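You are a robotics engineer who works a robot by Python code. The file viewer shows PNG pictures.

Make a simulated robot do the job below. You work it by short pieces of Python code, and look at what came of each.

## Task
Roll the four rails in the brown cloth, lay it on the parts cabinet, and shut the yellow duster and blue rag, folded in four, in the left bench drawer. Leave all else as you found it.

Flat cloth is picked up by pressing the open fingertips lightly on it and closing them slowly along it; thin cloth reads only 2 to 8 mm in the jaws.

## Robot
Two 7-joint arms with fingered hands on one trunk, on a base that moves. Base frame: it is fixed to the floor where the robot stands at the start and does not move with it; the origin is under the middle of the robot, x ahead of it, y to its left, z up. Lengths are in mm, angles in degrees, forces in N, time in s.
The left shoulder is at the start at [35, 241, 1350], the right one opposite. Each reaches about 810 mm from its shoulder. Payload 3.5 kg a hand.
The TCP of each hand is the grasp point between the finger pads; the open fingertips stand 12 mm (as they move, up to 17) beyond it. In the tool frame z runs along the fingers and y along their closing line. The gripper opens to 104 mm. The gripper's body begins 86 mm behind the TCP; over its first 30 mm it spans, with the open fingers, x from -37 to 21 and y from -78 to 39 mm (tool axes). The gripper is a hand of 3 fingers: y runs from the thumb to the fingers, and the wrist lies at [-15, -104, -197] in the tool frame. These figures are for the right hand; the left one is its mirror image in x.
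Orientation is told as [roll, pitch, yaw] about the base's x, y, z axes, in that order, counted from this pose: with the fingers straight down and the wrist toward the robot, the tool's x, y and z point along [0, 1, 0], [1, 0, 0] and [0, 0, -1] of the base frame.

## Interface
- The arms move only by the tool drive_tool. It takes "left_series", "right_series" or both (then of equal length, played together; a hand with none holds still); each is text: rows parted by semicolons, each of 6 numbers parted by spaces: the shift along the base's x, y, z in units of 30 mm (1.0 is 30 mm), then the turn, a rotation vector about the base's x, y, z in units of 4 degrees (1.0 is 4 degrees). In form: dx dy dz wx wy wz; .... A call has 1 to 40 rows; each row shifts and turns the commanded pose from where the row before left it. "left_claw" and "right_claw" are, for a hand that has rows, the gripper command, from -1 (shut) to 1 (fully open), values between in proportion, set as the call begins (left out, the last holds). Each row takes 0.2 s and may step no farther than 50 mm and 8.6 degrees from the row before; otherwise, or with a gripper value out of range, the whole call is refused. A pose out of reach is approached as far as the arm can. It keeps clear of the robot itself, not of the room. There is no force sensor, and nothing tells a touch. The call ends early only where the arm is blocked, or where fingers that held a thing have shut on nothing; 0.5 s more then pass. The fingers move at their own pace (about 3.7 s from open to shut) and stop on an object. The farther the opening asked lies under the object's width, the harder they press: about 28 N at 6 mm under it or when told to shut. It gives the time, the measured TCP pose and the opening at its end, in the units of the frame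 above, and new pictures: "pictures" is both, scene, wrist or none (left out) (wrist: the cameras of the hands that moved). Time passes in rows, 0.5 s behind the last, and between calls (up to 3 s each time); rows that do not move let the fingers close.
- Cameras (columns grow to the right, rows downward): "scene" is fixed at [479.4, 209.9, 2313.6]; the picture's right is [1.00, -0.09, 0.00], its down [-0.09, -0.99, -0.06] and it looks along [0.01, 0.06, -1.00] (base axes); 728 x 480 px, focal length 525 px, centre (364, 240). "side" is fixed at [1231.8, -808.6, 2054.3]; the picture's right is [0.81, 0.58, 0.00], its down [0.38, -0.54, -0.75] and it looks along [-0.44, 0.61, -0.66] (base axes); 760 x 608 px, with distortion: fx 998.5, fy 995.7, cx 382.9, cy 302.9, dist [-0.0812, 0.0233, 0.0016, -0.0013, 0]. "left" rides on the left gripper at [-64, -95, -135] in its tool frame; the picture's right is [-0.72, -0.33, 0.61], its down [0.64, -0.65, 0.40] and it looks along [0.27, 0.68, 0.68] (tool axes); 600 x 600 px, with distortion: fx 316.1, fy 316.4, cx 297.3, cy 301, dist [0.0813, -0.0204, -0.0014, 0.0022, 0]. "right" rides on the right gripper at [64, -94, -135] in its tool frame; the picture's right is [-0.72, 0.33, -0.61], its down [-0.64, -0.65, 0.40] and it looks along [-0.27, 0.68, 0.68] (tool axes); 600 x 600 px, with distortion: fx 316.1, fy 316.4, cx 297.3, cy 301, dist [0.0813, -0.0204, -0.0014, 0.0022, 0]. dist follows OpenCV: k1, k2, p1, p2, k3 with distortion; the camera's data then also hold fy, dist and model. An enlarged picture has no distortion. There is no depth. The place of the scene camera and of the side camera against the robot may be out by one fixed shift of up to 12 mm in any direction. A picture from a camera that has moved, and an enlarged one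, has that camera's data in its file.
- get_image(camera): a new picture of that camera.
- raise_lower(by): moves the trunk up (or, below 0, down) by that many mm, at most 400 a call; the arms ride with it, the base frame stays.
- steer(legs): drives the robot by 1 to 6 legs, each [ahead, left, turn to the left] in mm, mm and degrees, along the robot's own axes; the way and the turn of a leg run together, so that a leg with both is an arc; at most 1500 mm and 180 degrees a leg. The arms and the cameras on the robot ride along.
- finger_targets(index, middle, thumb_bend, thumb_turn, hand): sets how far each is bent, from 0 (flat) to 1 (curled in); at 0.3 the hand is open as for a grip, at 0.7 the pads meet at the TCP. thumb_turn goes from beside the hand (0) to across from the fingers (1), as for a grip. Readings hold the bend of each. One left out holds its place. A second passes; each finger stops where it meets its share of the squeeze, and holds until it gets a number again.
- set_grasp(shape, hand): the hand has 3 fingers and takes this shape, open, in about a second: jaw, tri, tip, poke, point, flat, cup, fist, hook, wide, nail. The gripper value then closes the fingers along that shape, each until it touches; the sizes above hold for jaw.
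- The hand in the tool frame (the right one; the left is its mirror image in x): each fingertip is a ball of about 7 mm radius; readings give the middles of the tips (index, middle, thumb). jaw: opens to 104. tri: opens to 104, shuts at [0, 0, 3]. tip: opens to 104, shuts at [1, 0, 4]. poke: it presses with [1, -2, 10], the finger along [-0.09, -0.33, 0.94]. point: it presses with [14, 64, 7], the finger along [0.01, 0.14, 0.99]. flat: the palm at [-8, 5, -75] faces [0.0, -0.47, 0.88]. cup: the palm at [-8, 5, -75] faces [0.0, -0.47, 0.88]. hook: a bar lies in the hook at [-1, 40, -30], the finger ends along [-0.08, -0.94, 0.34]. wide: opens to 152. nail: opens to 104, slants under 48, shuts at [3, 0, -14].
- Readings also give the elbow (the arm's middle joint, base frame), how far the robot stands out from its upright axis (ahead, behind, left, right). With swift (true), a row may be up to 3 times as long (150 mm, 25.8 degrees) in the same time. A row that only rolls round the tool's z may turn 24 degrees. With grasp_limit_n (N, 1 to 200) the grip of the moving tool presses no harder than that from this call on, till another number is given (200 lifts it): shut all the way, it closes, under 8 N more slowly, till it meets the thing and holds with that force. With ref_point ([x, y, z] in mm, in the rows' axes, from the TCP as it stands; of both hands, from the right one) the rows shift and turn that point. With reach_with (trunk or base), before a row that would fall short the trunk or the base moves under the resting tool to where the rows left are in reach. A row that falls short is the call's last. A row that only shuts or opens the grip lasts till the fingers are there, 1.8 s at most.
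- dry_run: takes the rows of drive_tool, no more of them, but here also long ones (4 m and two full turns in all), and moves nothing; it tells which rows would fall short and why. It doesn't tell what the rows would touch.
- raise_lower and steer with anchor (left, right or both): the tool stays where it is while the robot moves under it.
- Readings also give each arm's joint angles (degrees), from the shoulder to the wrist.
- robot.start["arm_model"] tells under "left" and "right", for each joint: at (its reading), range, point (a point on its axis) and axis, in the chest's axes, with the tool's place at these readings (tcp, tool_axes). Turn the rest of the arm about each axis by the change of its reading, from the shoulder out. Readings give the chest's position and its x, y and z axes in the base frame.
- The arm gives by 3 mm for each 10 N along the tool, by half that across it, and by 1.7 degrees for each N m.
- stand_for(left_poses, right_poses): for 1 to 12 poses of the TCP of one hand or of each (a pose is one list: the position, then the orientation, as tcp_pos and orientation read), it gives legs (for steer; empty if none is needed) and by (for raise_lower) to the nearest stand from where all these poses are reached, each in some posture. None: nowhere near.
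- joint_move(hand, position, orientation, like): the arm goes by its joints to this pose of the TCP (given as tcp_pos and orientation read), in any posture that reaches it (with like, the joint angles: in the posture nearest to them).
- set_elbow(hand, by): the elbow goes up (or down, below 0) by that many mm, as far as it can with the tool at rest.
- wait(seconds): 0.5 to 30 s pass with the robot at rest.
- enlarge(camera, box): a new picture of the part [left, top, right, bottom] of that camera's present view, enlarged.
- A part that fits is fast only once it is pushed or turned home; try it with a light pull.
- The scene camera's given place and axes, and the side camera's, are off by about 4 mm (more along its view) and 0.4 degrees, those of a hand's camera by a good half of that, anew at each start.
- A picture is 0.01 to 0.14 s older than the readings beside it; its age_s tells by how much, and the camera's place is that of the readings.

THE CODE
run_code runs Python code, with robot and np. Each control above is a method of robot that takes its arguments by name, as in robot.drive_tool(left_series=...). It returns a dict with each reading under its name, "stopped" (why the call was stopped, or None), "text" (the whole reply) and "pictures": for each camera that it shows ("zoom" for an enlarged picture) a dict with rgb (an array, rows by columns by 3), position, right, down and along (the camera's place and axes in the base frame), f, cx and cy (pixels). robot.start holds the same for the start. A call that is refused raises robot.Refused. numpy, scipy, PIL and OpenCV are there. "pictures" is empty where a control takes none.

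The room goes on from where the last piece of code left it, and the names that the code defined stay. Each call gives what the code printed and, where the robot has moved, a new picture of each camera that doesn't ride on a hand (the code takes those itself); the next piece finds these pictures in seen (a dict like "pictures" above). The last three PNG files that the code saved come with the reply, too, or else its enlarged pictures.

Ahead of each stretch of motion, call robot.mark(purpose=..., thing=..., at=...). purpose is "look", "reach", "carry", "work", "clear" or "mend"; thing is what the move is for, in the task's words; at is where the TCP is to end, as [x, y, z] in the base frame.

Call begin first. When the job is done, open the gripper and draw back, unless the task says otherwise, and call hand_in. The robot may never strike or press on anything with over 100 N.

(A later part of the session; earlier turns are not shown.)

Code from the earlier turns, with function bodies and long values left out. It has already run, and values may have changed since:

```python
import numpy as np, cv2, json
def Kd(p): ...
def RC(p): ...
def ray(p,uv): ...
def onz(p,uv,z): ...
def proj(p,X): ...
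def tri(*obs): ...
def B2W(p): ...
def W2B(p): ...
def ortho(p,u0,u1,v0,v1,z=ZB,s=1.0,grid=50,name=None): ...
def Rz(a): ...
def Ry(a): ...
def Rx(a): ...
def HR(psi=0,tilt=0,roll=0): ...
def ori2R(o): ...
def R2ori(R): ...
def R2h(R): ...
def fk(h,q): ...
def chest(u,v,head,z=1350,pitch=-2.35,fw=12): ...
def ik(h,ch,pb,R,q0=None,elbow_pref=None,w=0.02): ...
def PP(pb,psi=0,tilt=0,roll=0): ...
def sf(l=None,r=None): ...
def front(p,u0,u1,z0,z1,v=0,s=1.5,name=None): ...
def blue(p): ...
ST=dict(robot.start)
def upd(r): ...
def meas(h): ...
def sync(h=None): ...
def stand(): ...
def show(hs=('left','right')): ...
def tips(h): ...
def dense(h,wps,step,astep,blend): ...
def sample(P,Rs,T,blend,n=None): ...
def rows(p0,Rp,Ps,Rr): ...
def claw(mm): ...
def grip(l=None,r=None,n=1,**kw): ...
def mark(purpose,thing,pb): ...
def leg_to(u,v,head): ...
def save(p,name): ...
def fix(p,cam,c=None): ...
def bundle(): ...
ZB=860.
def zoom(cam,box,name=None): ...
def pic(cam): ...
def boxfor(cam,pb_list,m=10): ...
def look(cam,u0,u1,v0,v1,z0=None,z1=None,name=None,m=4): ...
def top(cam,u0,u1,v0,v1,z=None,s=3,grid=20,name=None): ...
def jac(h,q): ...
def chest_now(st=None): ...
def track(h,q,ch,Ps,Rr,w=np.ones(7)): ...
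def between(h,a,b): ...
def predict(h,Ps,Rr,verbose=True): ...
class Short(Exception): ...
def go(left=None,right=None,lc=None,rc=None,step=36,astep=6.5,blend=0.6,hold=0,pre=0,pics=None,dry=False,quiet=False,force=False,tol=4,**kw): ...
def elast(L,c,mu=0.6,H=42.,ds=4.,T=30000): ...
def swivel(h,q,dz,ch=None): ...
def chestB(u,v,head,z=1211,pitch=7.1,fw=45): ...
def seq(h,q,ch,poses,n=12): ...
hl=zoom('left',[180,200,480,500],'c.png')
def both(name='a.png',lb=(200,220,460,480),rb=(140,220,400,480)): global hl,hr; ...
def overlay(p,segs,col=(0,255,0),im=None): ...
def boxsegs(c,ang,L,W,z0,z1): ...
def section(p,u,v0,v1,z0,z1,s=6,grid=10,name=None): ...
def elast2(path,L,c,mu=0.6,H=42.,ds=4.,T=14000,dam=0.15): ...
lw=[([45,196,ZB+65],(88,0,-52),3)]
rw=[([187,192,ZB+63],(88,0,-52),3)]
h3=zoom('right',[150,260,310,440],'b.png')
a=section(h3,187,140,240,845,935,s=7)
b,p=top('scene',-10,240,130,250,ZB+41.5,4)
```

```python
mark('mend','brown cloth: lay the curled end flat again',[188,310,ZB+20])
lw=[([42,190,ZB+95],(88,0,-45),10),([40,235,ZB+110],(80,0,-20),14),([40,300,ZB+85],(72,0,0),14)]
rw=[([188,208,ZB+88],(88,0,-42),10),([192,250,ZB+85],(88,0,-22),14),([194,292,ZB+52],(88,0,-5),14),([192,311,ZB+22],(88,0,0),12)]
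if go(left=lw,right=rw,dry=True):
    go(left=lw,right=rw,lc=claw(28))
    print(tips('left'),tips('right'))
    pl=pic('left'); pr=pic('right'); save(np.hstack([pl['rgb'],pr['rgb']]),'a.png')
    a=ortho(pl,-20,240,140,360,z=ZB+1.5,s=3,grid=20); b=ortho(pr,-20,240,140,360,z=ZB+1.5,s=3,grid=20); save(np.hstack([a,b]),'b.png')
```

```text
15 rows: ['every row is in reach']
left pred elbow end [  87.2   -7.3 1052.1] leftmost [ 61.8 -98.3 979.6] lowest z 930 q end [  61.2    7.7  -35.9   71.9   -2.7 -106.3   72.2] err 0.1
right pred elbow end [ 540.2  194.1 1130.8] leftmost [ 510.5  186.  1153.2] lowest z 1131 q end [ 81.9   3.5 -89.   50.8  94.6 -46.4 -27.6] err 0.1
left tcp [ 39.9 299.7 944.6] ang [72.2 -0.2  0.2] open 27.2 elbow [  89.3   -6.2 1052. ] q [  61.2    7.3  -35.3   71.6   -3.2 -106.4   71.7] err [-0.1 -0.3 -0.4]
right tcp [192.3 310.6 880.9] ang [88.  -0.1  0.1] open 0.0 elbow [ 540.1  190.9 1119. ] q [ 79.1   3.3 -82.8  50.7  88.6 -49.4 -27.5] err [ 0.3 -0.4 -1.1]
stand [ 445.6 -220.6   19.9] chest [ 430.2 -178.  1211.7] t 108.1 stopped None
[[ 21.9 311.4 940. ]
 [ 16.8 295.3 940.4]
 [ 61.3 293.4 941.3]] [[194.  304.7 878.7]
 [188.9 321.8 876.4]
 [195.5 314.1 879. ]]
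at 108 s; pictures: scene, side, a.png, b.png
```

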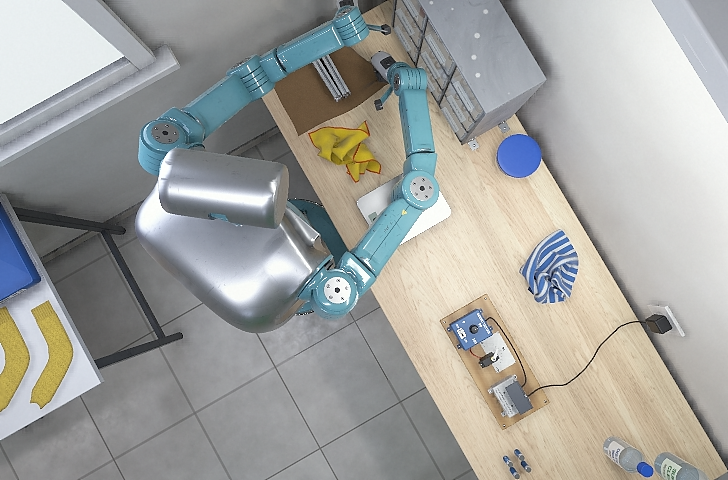

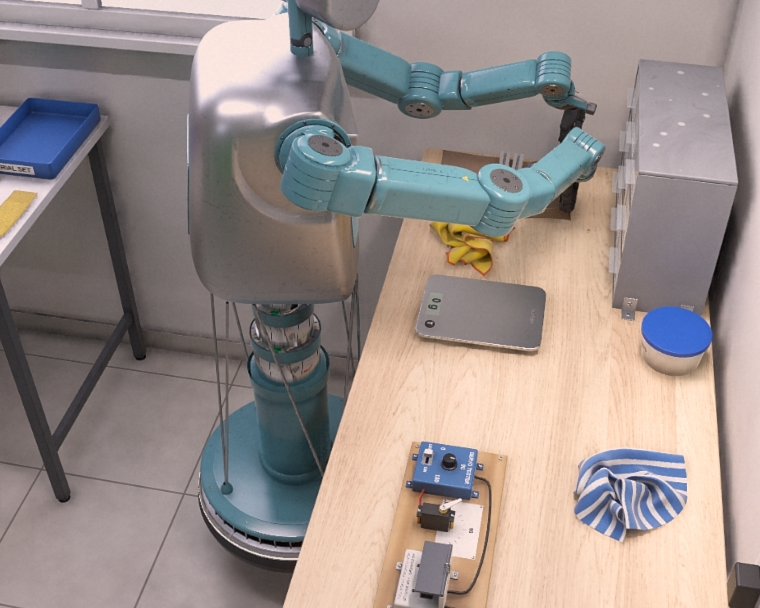

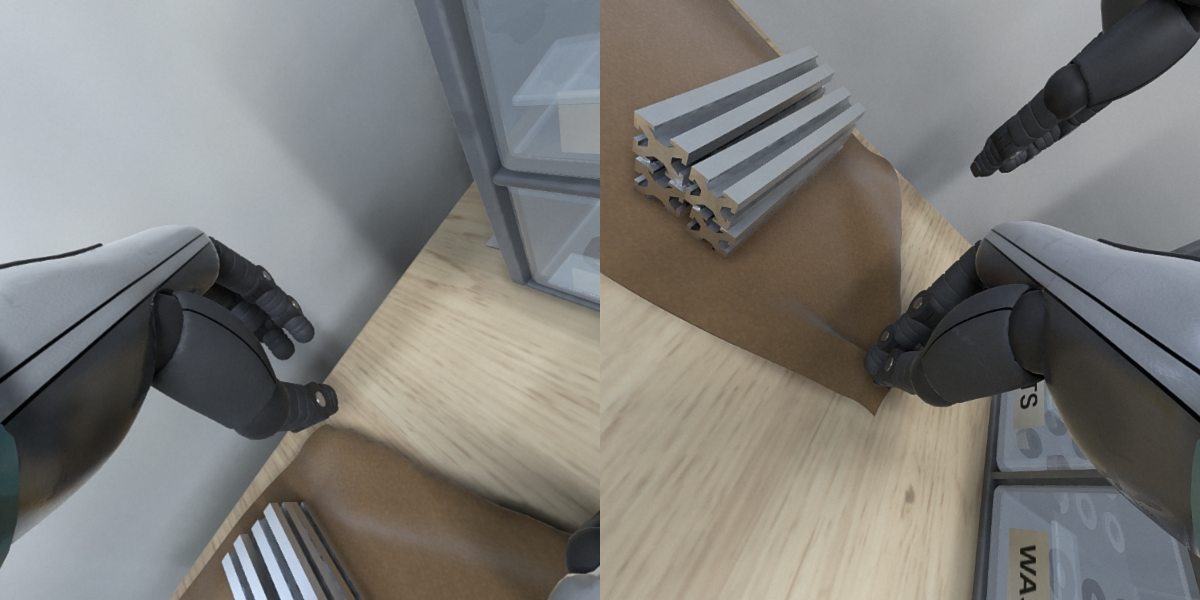

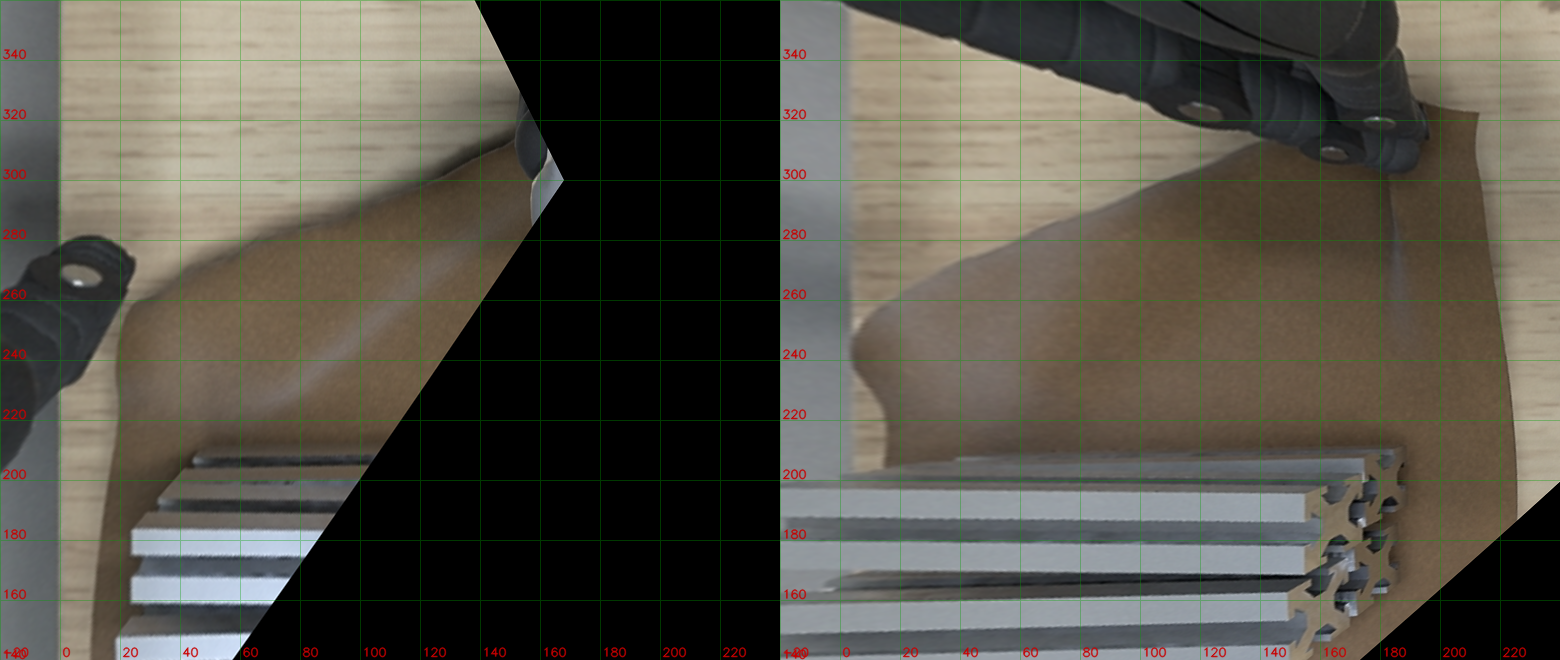

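```python
h3=zoom('right',[10,30,280,280],'b.png')
a=section(h3,186,140,230,845,925,s=7)
b,p=top('scene',-10,240,0,340,ZB+41.5,2.6)
save(a,'a.png'); save(b,'c.png')
print(W2B(h3['position']))
```

```text
[ 284.5  241.  1016.4]
at 108 s; pictures: b.png, a.png, c.png
```

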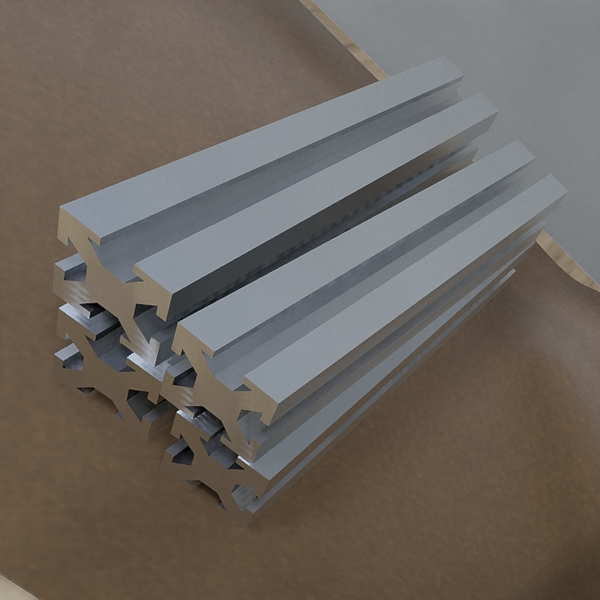

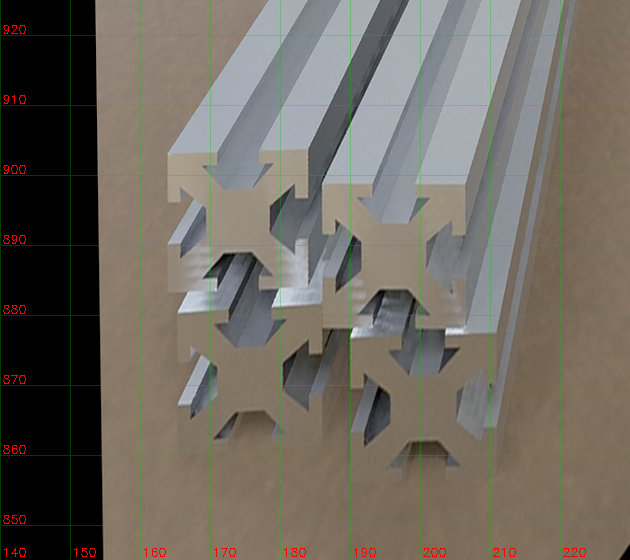

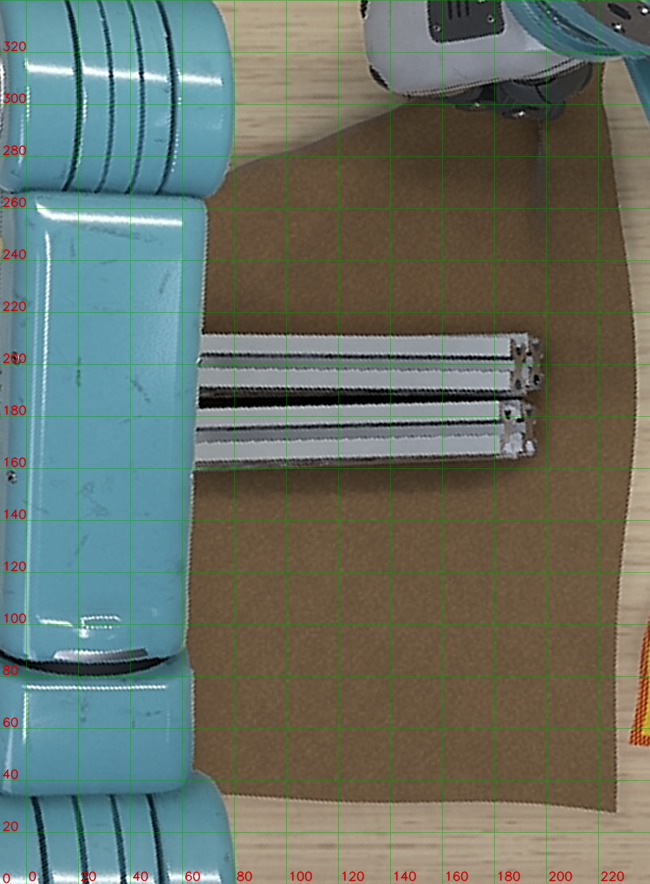

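```python
def bright(p,g=0.65): return (255*(p['rgb']/255.)**g).astype(np.uint8)
h1=zoom('left',[250,400,430,580]); h2=zoom('right',[220,100,360,240]); save(np.hstack([bright(h1),bright(h2)]),'a.png')
h3=look('side',0,120,200,300,ZB,ZB+30,'b.png')
print(W2B(h1['position']),W2B(h2['position']))
```

```text
[ 152.1  334.1 1080.3] [ 284.5  241.  1016.4]
at 108 s; pictures: a.png, b.png
```

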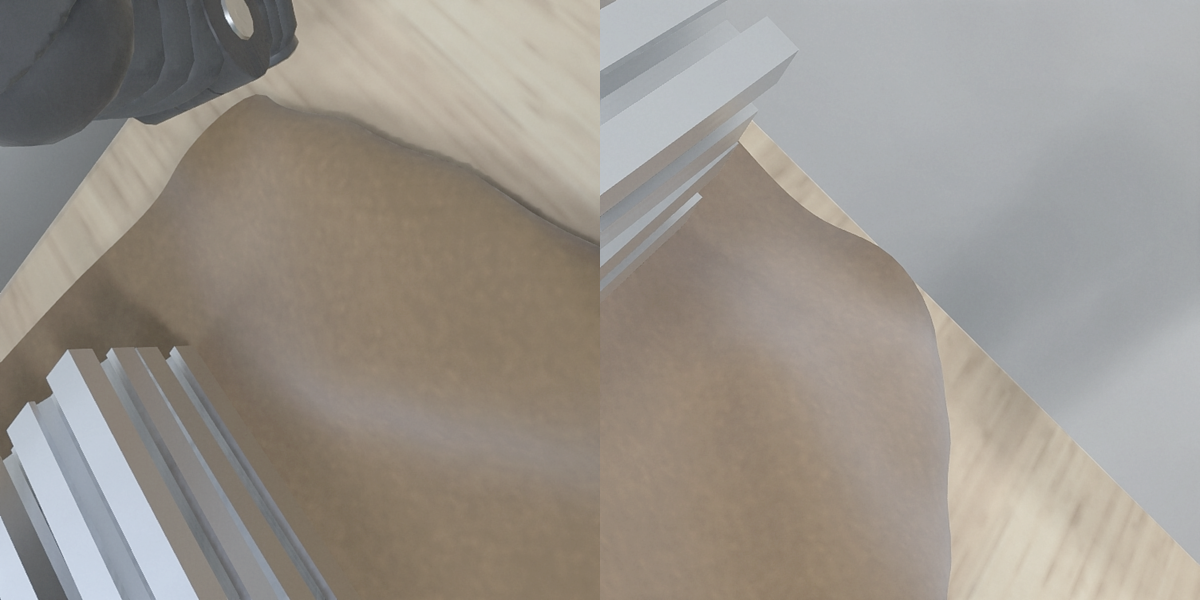

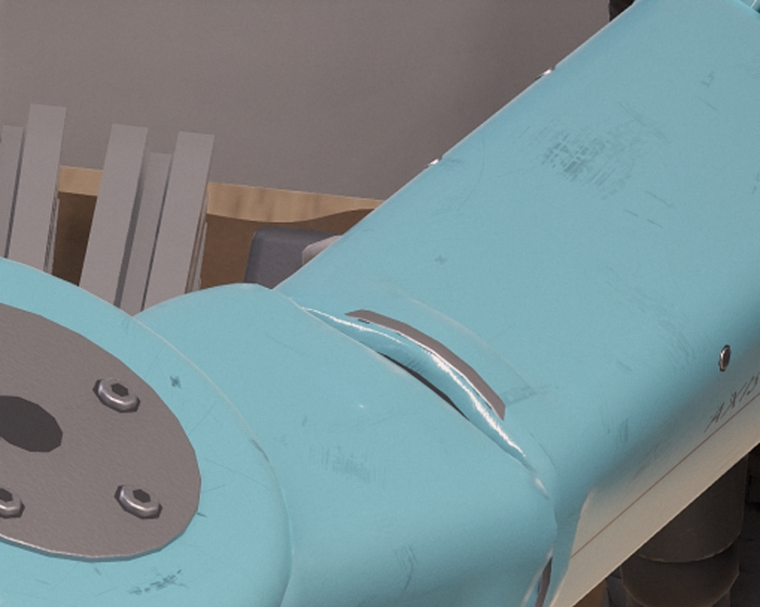

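```python
mark('mend','brown cloth: draw out the turned-under corner',[57,237,ZB+15])
grip(r=28)
lw=[([22,250,ZB+55],(88,0,0),20)]
rw=[([196,308,ZB+50],None,12),([290,280,ZB+75],(45,0,0),25)]
go(left=lw,right=rw,dry=True); go(left=lw,right=rw)
r=robot.finger_targets(hand='left',index=0.66,middle=0.33,thumb_bend=0.3,thumb_turn=0.0); upd(r)
print(ST['left_fingertips'],ST['left_bend'],tips('left'))
pl=pic('left'); pr=pic('right'); save(np.hstack([pl['rgb'],pr['rgb']]),'a.png')
a=ortho(pl,-20,240,140,360,z=ZB+1.5,s=3,grid=20); b=ortho(pr,-20,240,140,360,z=ZB+1.5,s=3,grid=20); save(np.hstack([a,b]),'b.png')
```

```text
right tcp [192.4 310.8 881. ] ang [88.  -0.2 -0. ] open 30.1 elbow [ 540.1  191.  1120. ] q [ 79.1   3.4 -82.9  50.9  88.4 -49.4 -27.3] err [ 0.4 -0.2 -1. ]
stand [ 445.6 -220.6   19.9] chest [ 430.3 -177.9 1211.7] t 109.3 stopped None
11 rows: ['every row is in reach']
left pred elbow end [  84.3  -30.8 1023.2] leftmost [  84.3  -30.8 1023.2] lowest z 1023 q end [  54.3    9.5  -33.    77.7   -8.1 -114.7   83.1] err 0.1
right pred elbow end [ 654.   219.6 1148.5] leftmost [ 542.2  192.2 1121.4] lowest z 1121 q end [ 84.6  25.8 -89.1 102.1  47.1 -66.1  58.7] err 0.2
left tcp [ 21.5 250.3 914.3] ang [88.  -0.2 -0.1] open 27.2 elbow [  84.9  -30.6 1022. ] q [  54.1    9.3  -32.5   77.7   -8.5 -114.5   82.8] err [-0.5  0.3 -0.7]
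right tcp [290.1 280.1 934.4] ang [45.   0.1  0.2] open 30.4 elbow [ 654.4  220.7 1154. ] q [ 86.   26.  -91.  102.1  47.7 -64.8  59.8] err [ 0.1  0.1 -0.6]
stand [ 445.6 -220.6   19.9] chest [ 430.4 -177.9 1211.5] t 111.9 stopped None
[[-5.7, 12.1, 4.2], [11.2, 55.8, 3.7], [-44.4, -60.9, -5.9]] [0.66, 0.33, 0.34, 0.71] [[  9.8 256.6 910.3]
 [-34.5 241.3 910.6]
 [ 84.1 292.7 920.7]]
at 113 s; pictures: scene, side, a.png, b.png
```

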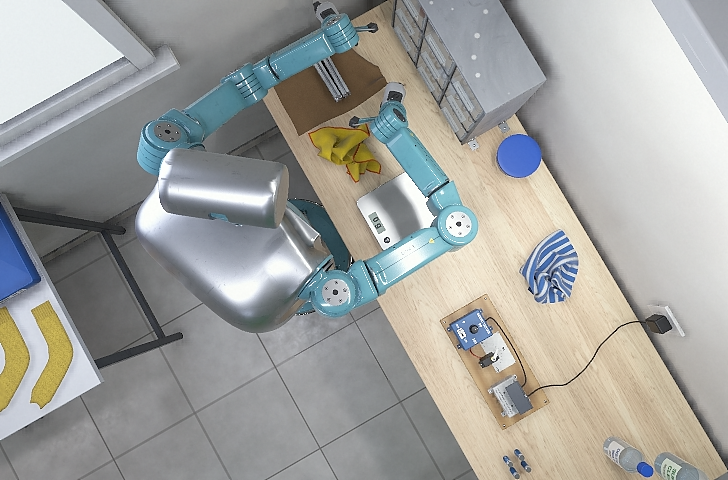

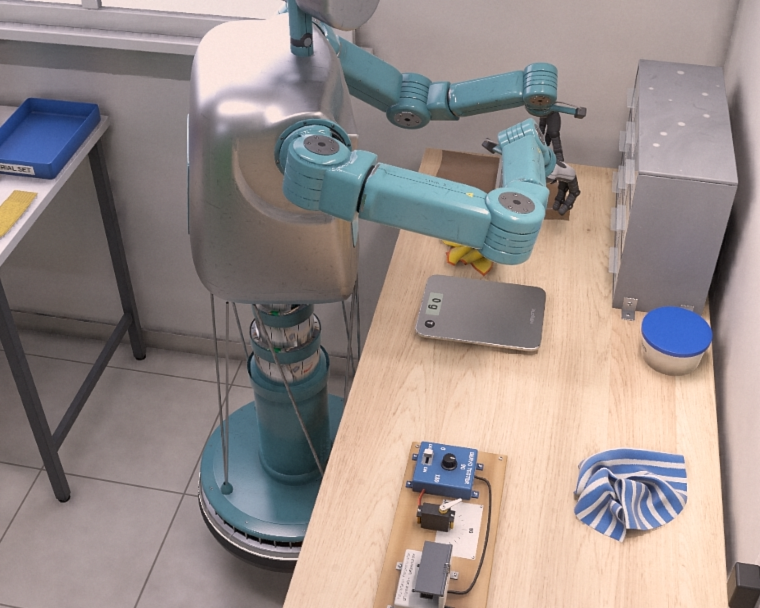

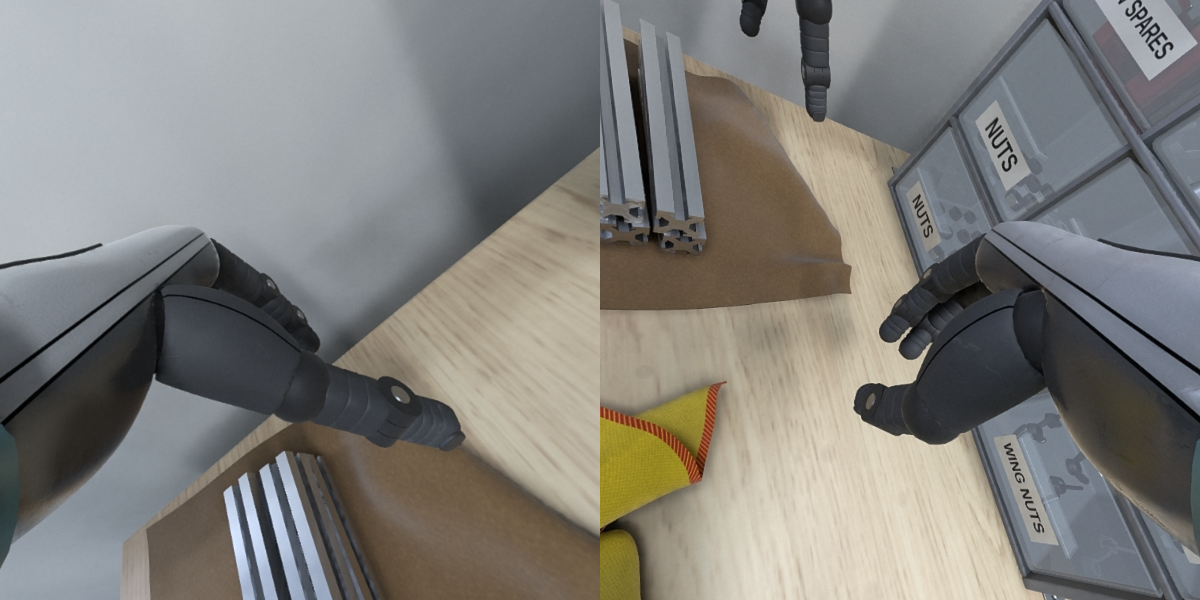

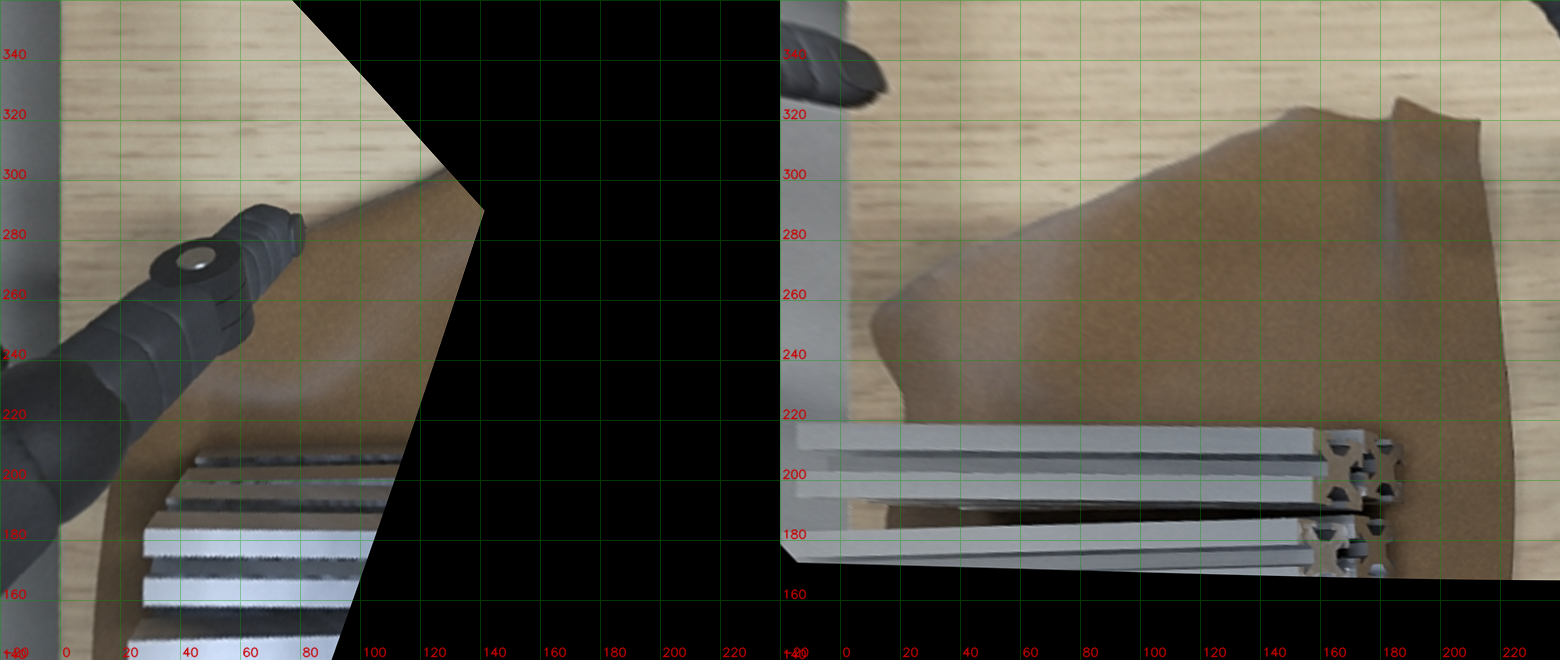

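```python
lw=[([19,238,ZB+30],None,12),([19,238,ZB+14.5],None,6),([56,240,ZB+15],None,7)]
if go(left=lw,dry=True):
    go(left=lw,blend=0.4)
    print(ST['left_fingertips'],ST['left_bend'],tips('left'))
    h1=zoom('left',[170,220,470,520]); h2=zoom('right',[30,0,270,240]); save(np.hstack([bright(h1),bright(h2)]),'a.png')
```

```text
13 rows: ['every row is in reach']
left pred elbow end [103.9 -43.2 999.9] leftmost [  83.5  -42.7 1010.8] lowest z 1000 q end [  48.8    6.9  -35.    79.1  -10.8 -113.7   87.5] err 0.1
left tcp [ 55.9 240.4 874.3] ang [88.  -0.1 -0.1] open 123.2 elbow [ 103.3  -43.3 1001. ] q [  48.9    7.2  -35.4   79.   -10.2 -113.4   87.9] err [-0.1  0.4 -0.7]
stand [ 445.6 -220.6   19.9] chest [ 430.2 -178.  1211.8] t 116.1 stopped None
[[-5.7, 12.1, 4.2], [11.2, 55.8, 3.7], [-108.0, -28.5, -80.1]] [0.66, 0.33, 0.35, 0.03] [[ 44.  246.5 870.1]
 [ -0.3 231.2 870.5]
 [ 88.1 347.1 954.6]]
at 116 s; pictures: scene, side, a.png
```

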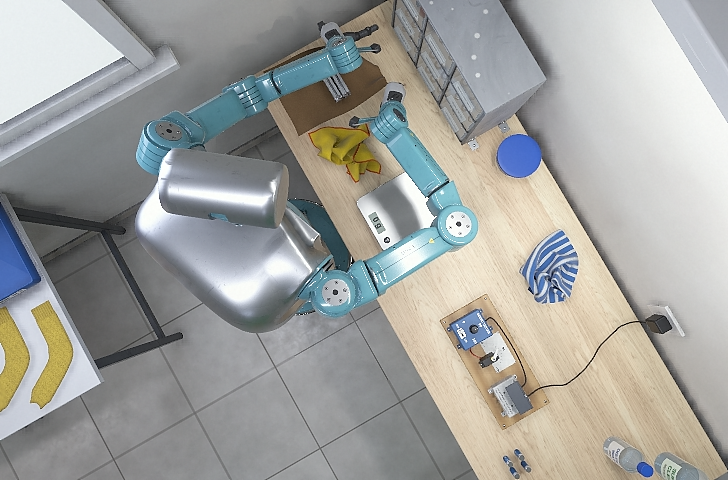

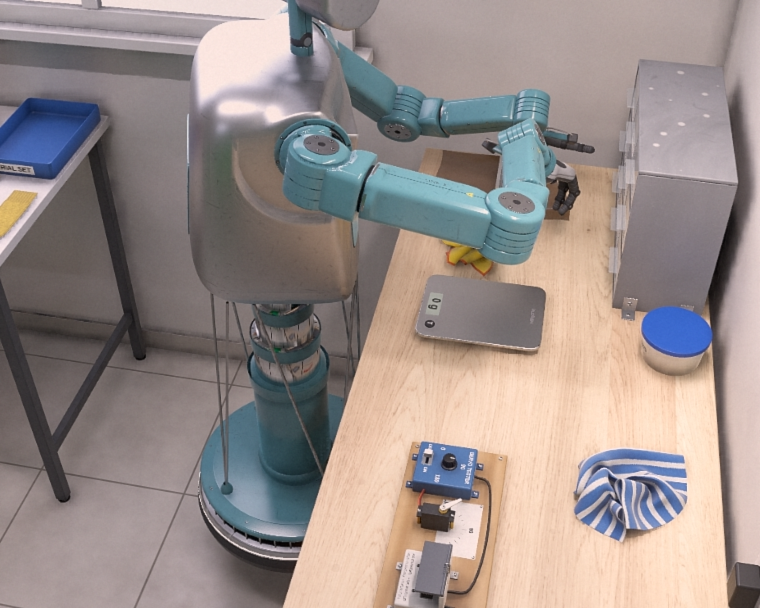

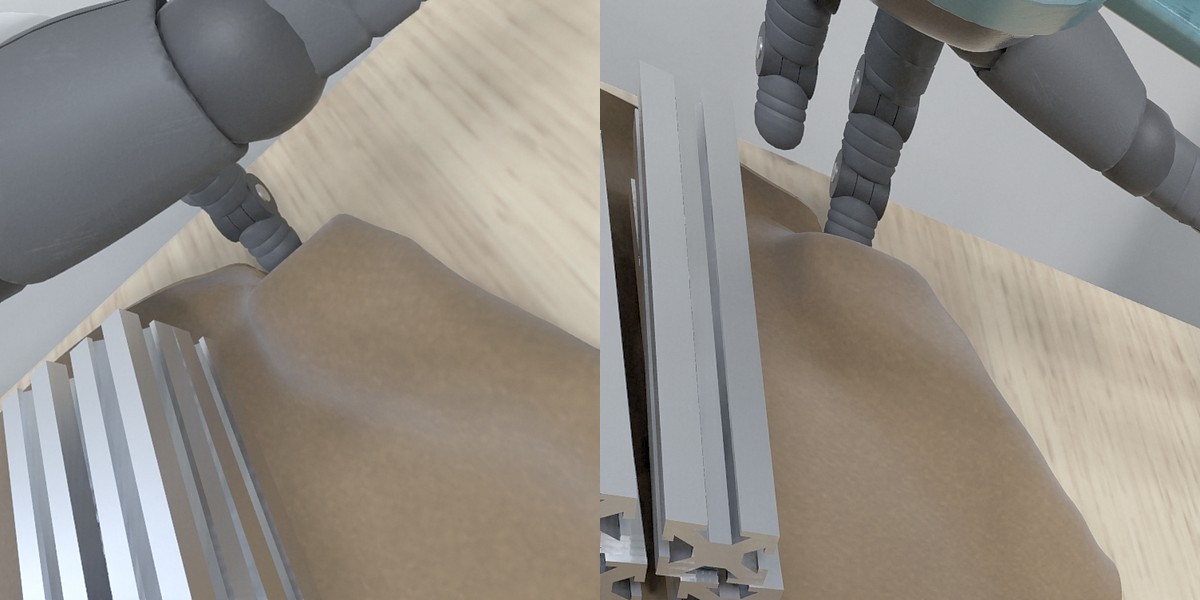

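```python
mark('reach','near corners of the brown cloth',[45,55,ZB+13])
go(left=[([40,240,ZB+22],None,10),([40,225,ZB+85],(80,0,0),20)])
r=robot.set_grasp(shape='jaw',hand='left'); upd(r); print(ST['left_bend'],ST['left_opening'])
lw=[([50,120,ZB+85],(35,0,0)),([45,55,ZB+50],(0,0,0))]
rw=[([240,130,ZB+90],(38,0,0)),([190,50,ZB+50],(35,0,0))]
go(left=lw,right=rw,dry=True)
```

```text
left tcp [ 39.5 224.3 944.3] ang [80.  -0.2  0. ] open 123.5 elbow [144.5 -42.1 988. ] q [  44.6   -2.1  -15.4   92.7  -30.8 -115.2   57.3] err [-0.5 -0.7 -0.7]
stand [ 445.6 -220.6   19.9] chest [ 430.2 -178.  1211.6] t 117.9 stopped None
[0.3, 0.3, 0.11, 0.96] 99.8
15 rows: ['every row is in reach']
left pred elbow end [  72.3 -265.4  934.3] leftmost [  72.3 -265.4  934.3] lowest z 929 q end [  5.4  23.6  10.9 135.3  37.4 -96.4  -5.1] err 0.1
right pred elbow end [ 476.9  152.6 1113.1] leftmost [ 476.9  152.6 1113.1] lowest z 1113 q end [ 78.5 -10.7 -97.4 103.8  34.8 -96.9  98. ] err 0.2
at 119 s; pictures: scene, side
```

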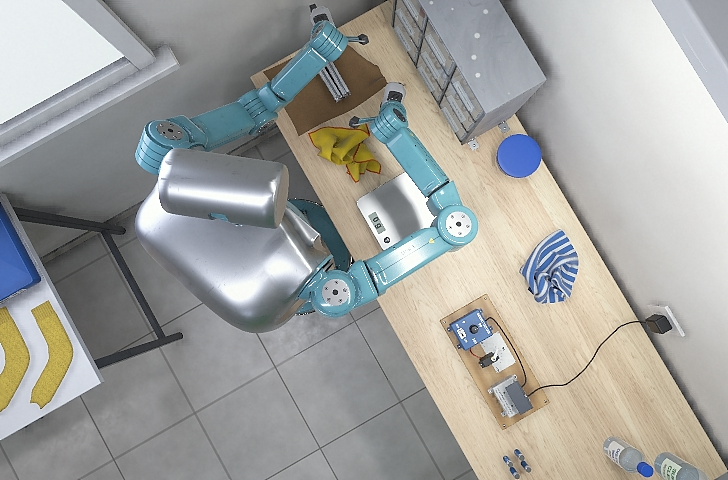

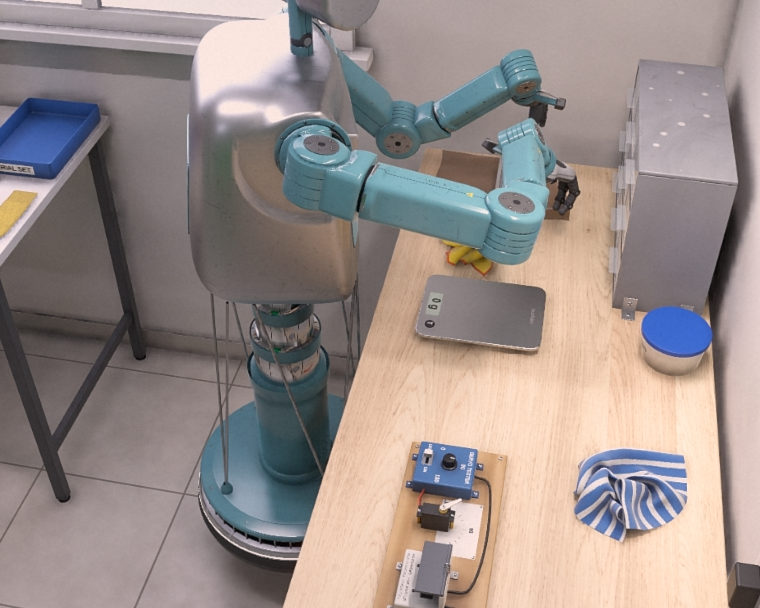

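```python
go(left=lw,right=rw,lc=claw(22),rc=claw(22))
print(tips('left'),tips('right'),ST['left_bend'])
pl=pic('left'); pr=pic('right'); save(np.hstack([pl['rgb'],pr['rgb']]),'a.png')
a=ortho(pl,-20,240,0,350,z=ZB+1.5,s=2.5,grid=20); b=ortho(pr,-20,240,0,350,z=ZB+1.5,s=2.5,grid=20); save(np.hstack([a,b]),'b.png')
top('scene',-20,240,0,350,ZB+1.5,2.5,name='c.png')
```

```text
left tcp [ 44.6  55.2 909.1] ang [-0.  -0.  -0.1] open 22.1 elbow [  54.6 -275.7  944. ] q [  4.5  28.2   8.9 135.1  39.4 -93.2  -1.4] err [-0.4  0.2 -0.9]
right tcp [189.6  49.7 908.4] ang [35.2 -0.2 -0. ] open 20.8 elbow [ 482.9  144.4 1087. ] q [ 72.8 -10.1 -93.7 103.5  29.9 -99.7  92.6] err [-0.4 -0.3 -1.6]
stand [ 445.6 -220.6   19.9] chest [ 430.1 -177.8 1211.5] t 122.4 stopped None
[[ 51.   73.2 905.2]
 [ 33.9  73.2 904.9]
 [ 44.3  36.2 905.8]] [[174.2  61.3 904.7]
 [187.8  71.3 904.6]
 [200.7  33.6 905.3]] [0.62, 0.62, 0.62, 1.0]
at 122 s; pictures: scene, side, a.png, b.png, c.png
```

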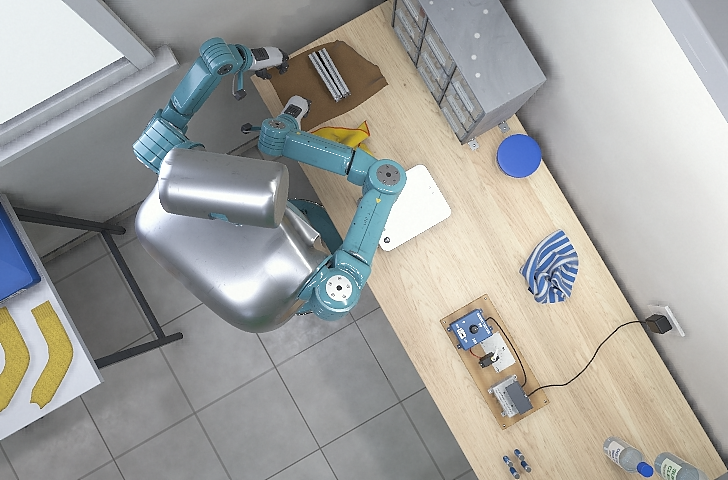

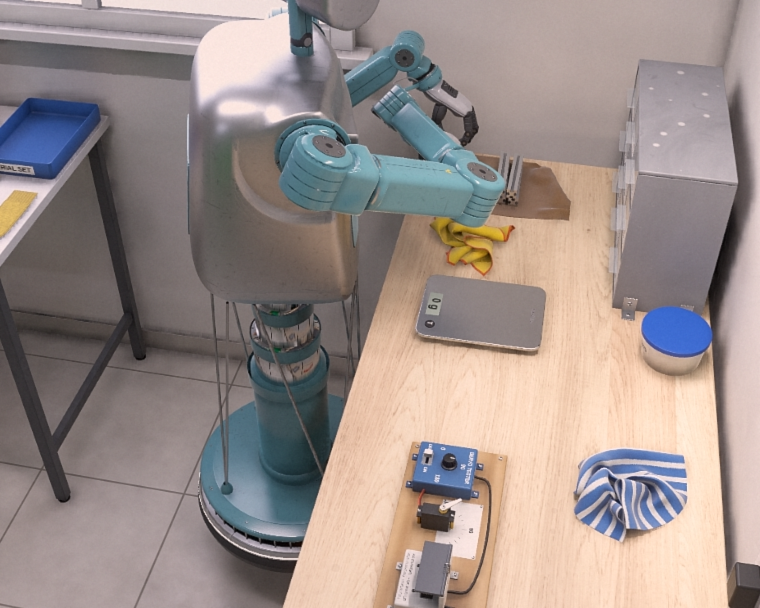

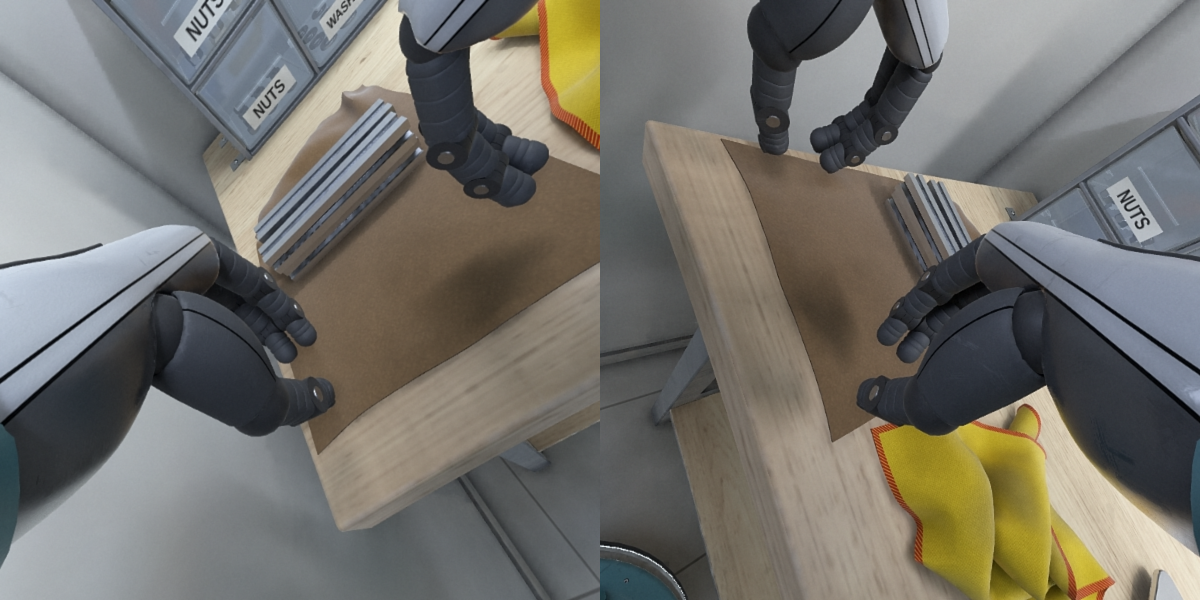

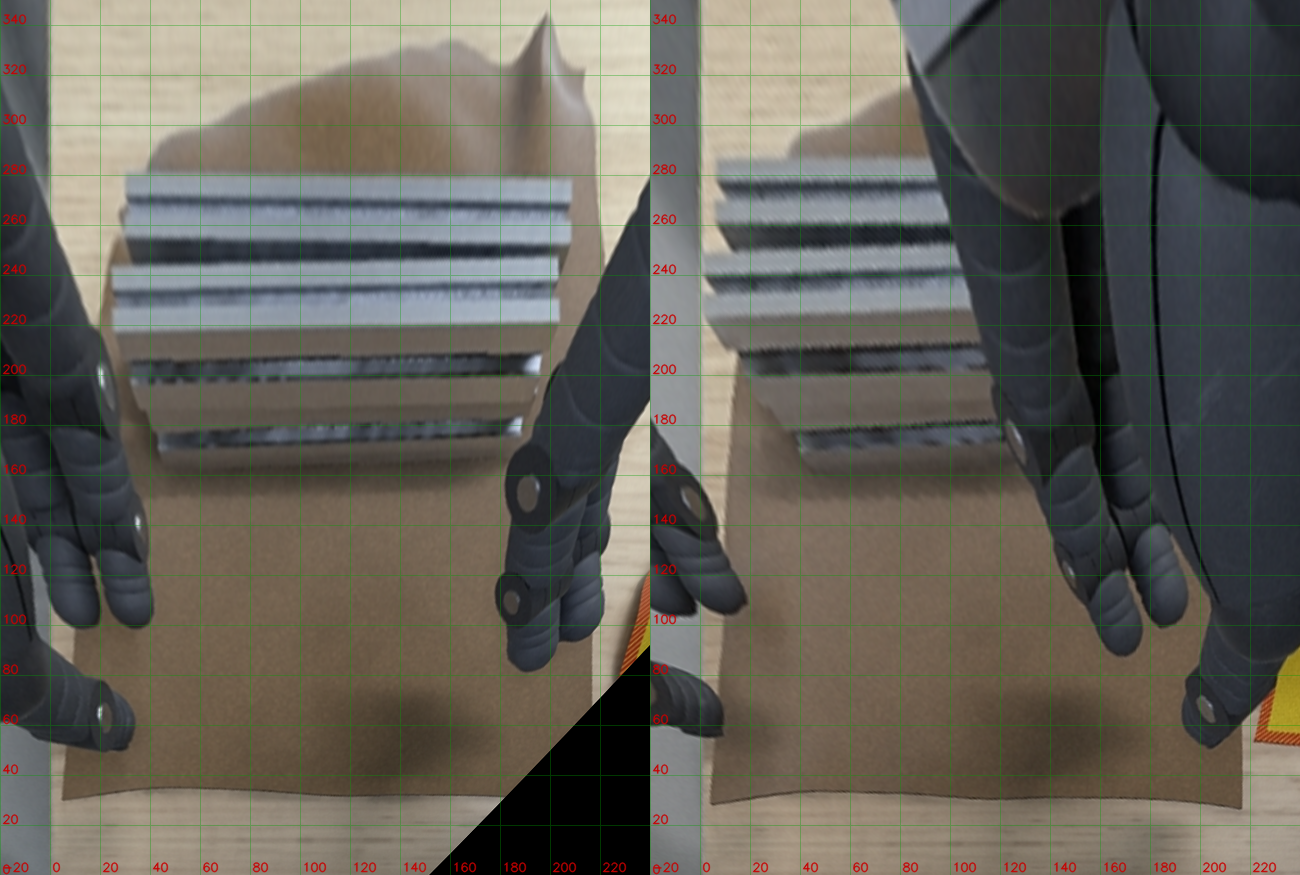

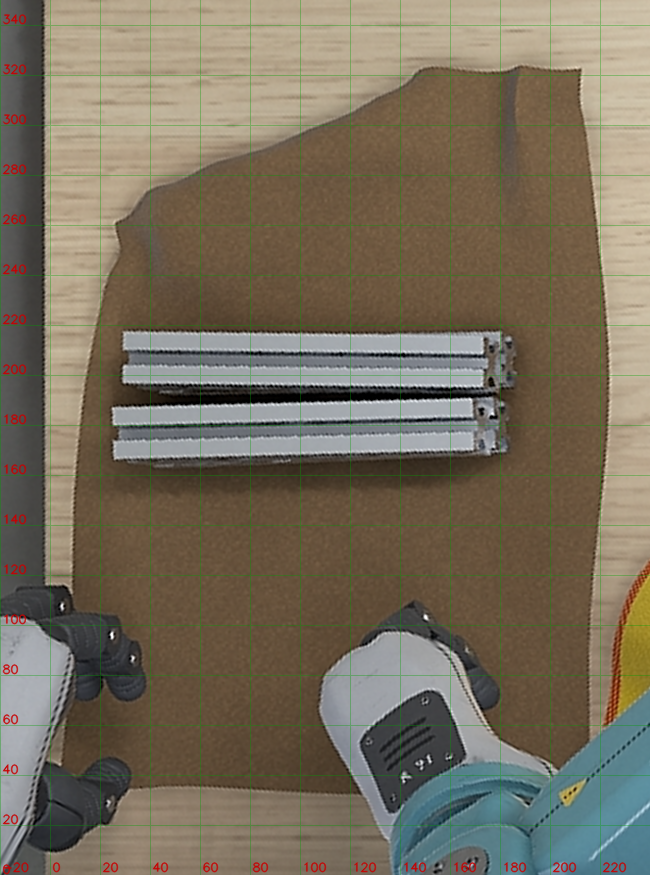

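```python
def cdir(psi): return np.array([-np.sin(np.radians(psi)),np.cos(np.radians(psi)),0])
pL=np.array([32,59.5,ZB+12.5]); pR=np.array([191,53,ZB+12.8])
go(left=[(pL+[0,0,12],None,14),(pL,None,5)],right=[(pR+[0,0,12],None,14),(pR,None,5)])
mark('work','brown cloth: pinch the near corners',pL+cdir(0)*10)
go(left=[(pL+cdir(0)*10,None,2.5)],right=[(pR+cdir(35)*10,None,2.5)],lc=-1,rc=-1,blend=0,hold=3)
print(tips('left'),tips('right'))
both(lb=(180,200,480,500),rb=(120,200,420,500))
```

```text
left tcp [ 31.9  59.7 872.7] ang [-0. -0.  0.] open 22.4 elbow [  63.1 -288.4  940.9] q [  1.3  27.3   8.7 129.3  37.9 -85.7  -6.1] err [-0.1  0.2  0.2]
right tcp [190.7  52.7 872.8] ang [35.2 -0.2 -0. ] open 21.1 elbow [ 497.   129.3 1047. ] q [ 64.1  -8.6 -93.1 100.9  21.1 -98.   87.5] err [-0.3 -0.3  0. ]
stand [ 445.6 -220.6   19.9] chest [ 430.4 -177.9 1210.9] t 124.0 stopped None
left tcp [ 32.2  69.6 873.4] ang [-0.  -0.  -0.1] open 0.0 elbow [  60.9 -278.6  940. ] q [  3.5  27.1   7.1 127.9  37.2 -86.   -5.7] err [0.2 0.1 0.9]
right tcp [185.1  60.7 872. ] ang [35.2 -0.2 -0. ] open 0.0 elbow [ 496.   129.7 1049. ] q [ 64.4  -8.7 -92.5  99.   21.3 -96.5  86.4] err [-0.2 -0.4 -0.8]
stand [ 445.6 -220.6   19.9] chest [ 430.4 -177.9 1210.8] t 126.0 stopped None
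[[ 37.5  69.2 870.2]
 [ 22.2  70.2 867.7]
 [ 30.8  62.6 868.7]] [[180.7  56.4 869.1]
 [194.4  70.1 868.8]
 [184.2  66.5 871.1]]
at 127 s; pictures: scene, side, a.png
```

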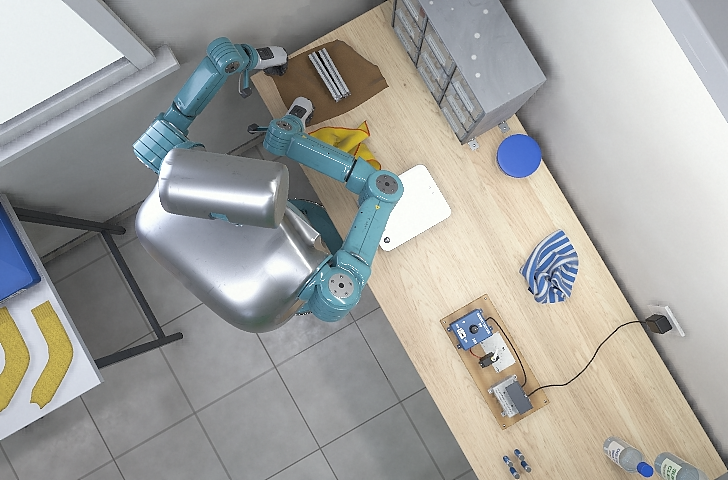

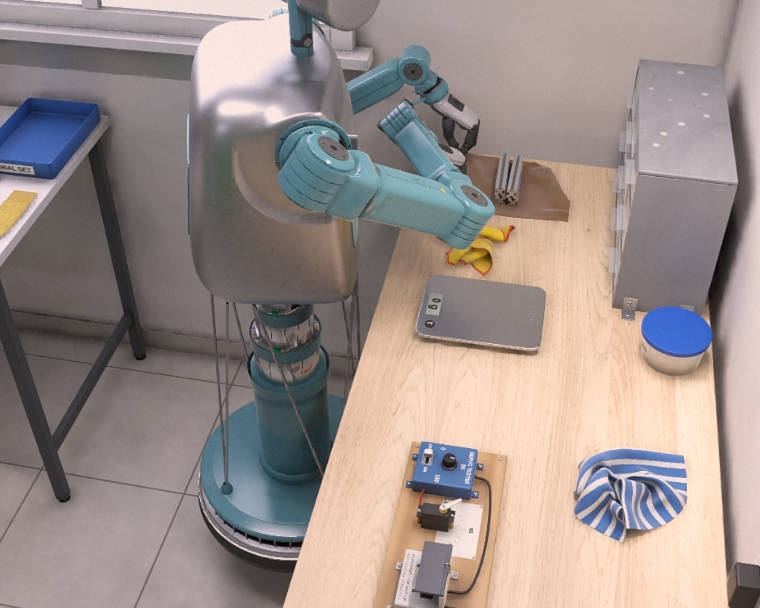

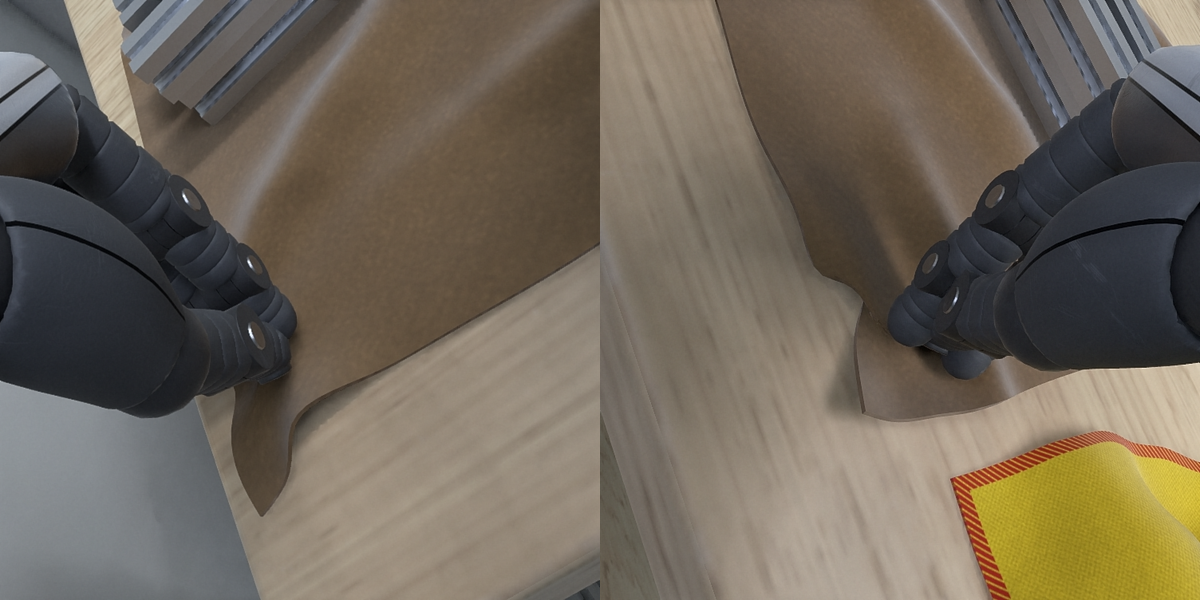

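```python
mark('mend','brown cloth: pinch the near corners anew',[32,65,ZB+25])
go(left=[([32,68,ZB+27],None,8)],right=[([188,60,ZB+27],None,8)],rc=claw(36))
print(tips('left'),tips('right'))
both(lb=(180,200,480,500),rb=(120,200,420,500))
pl=pic('left'); pr=pic('right')
a=ortho(pl,-20,240,0,200,z=ZB+1.5,s=3,grid=20); b=ortho(pr,-20,240,0,200,z=ZB+1.5,s=3,grid=20); save(np.hstack([a,b]),'b.png')
```

```text
left tcp [ 31.8  68.4 886.3] ang [-0.1 -0.1 -0.1] open 0.0 elbow [  56.3 -274.3  943. ] q [  4.7  27.9   7.7 129.3  38.3 -88.4  -4.4] err [-0.2  0.4 -0.7]
right tcp [187.9  59.5 886.2] ang [34.8 -0.1 -0. ] open 35.8 elbow [ 494.6  131.4 1053. ] q [ 65.2  -8.8 -91.1 101.   22.1 -99.2  86.4] err [-0.1 -0.5 -0.8]
stand [ 445.6 -220.6   19.9] chest [ 430.2 -177.8 1210.8] t 128.4 stopped None
[[ 38.9  72.4 881.9]
 [ 21.4  68.3 884.6]
 [ 31.7  64.7 884.1]] [[168.4  76.9 881.5]
 [182.1  86.  882.8]
 [202.9  38.4 883.2]]
at 128 s; pictures: scene, side, a.png, b.png
```

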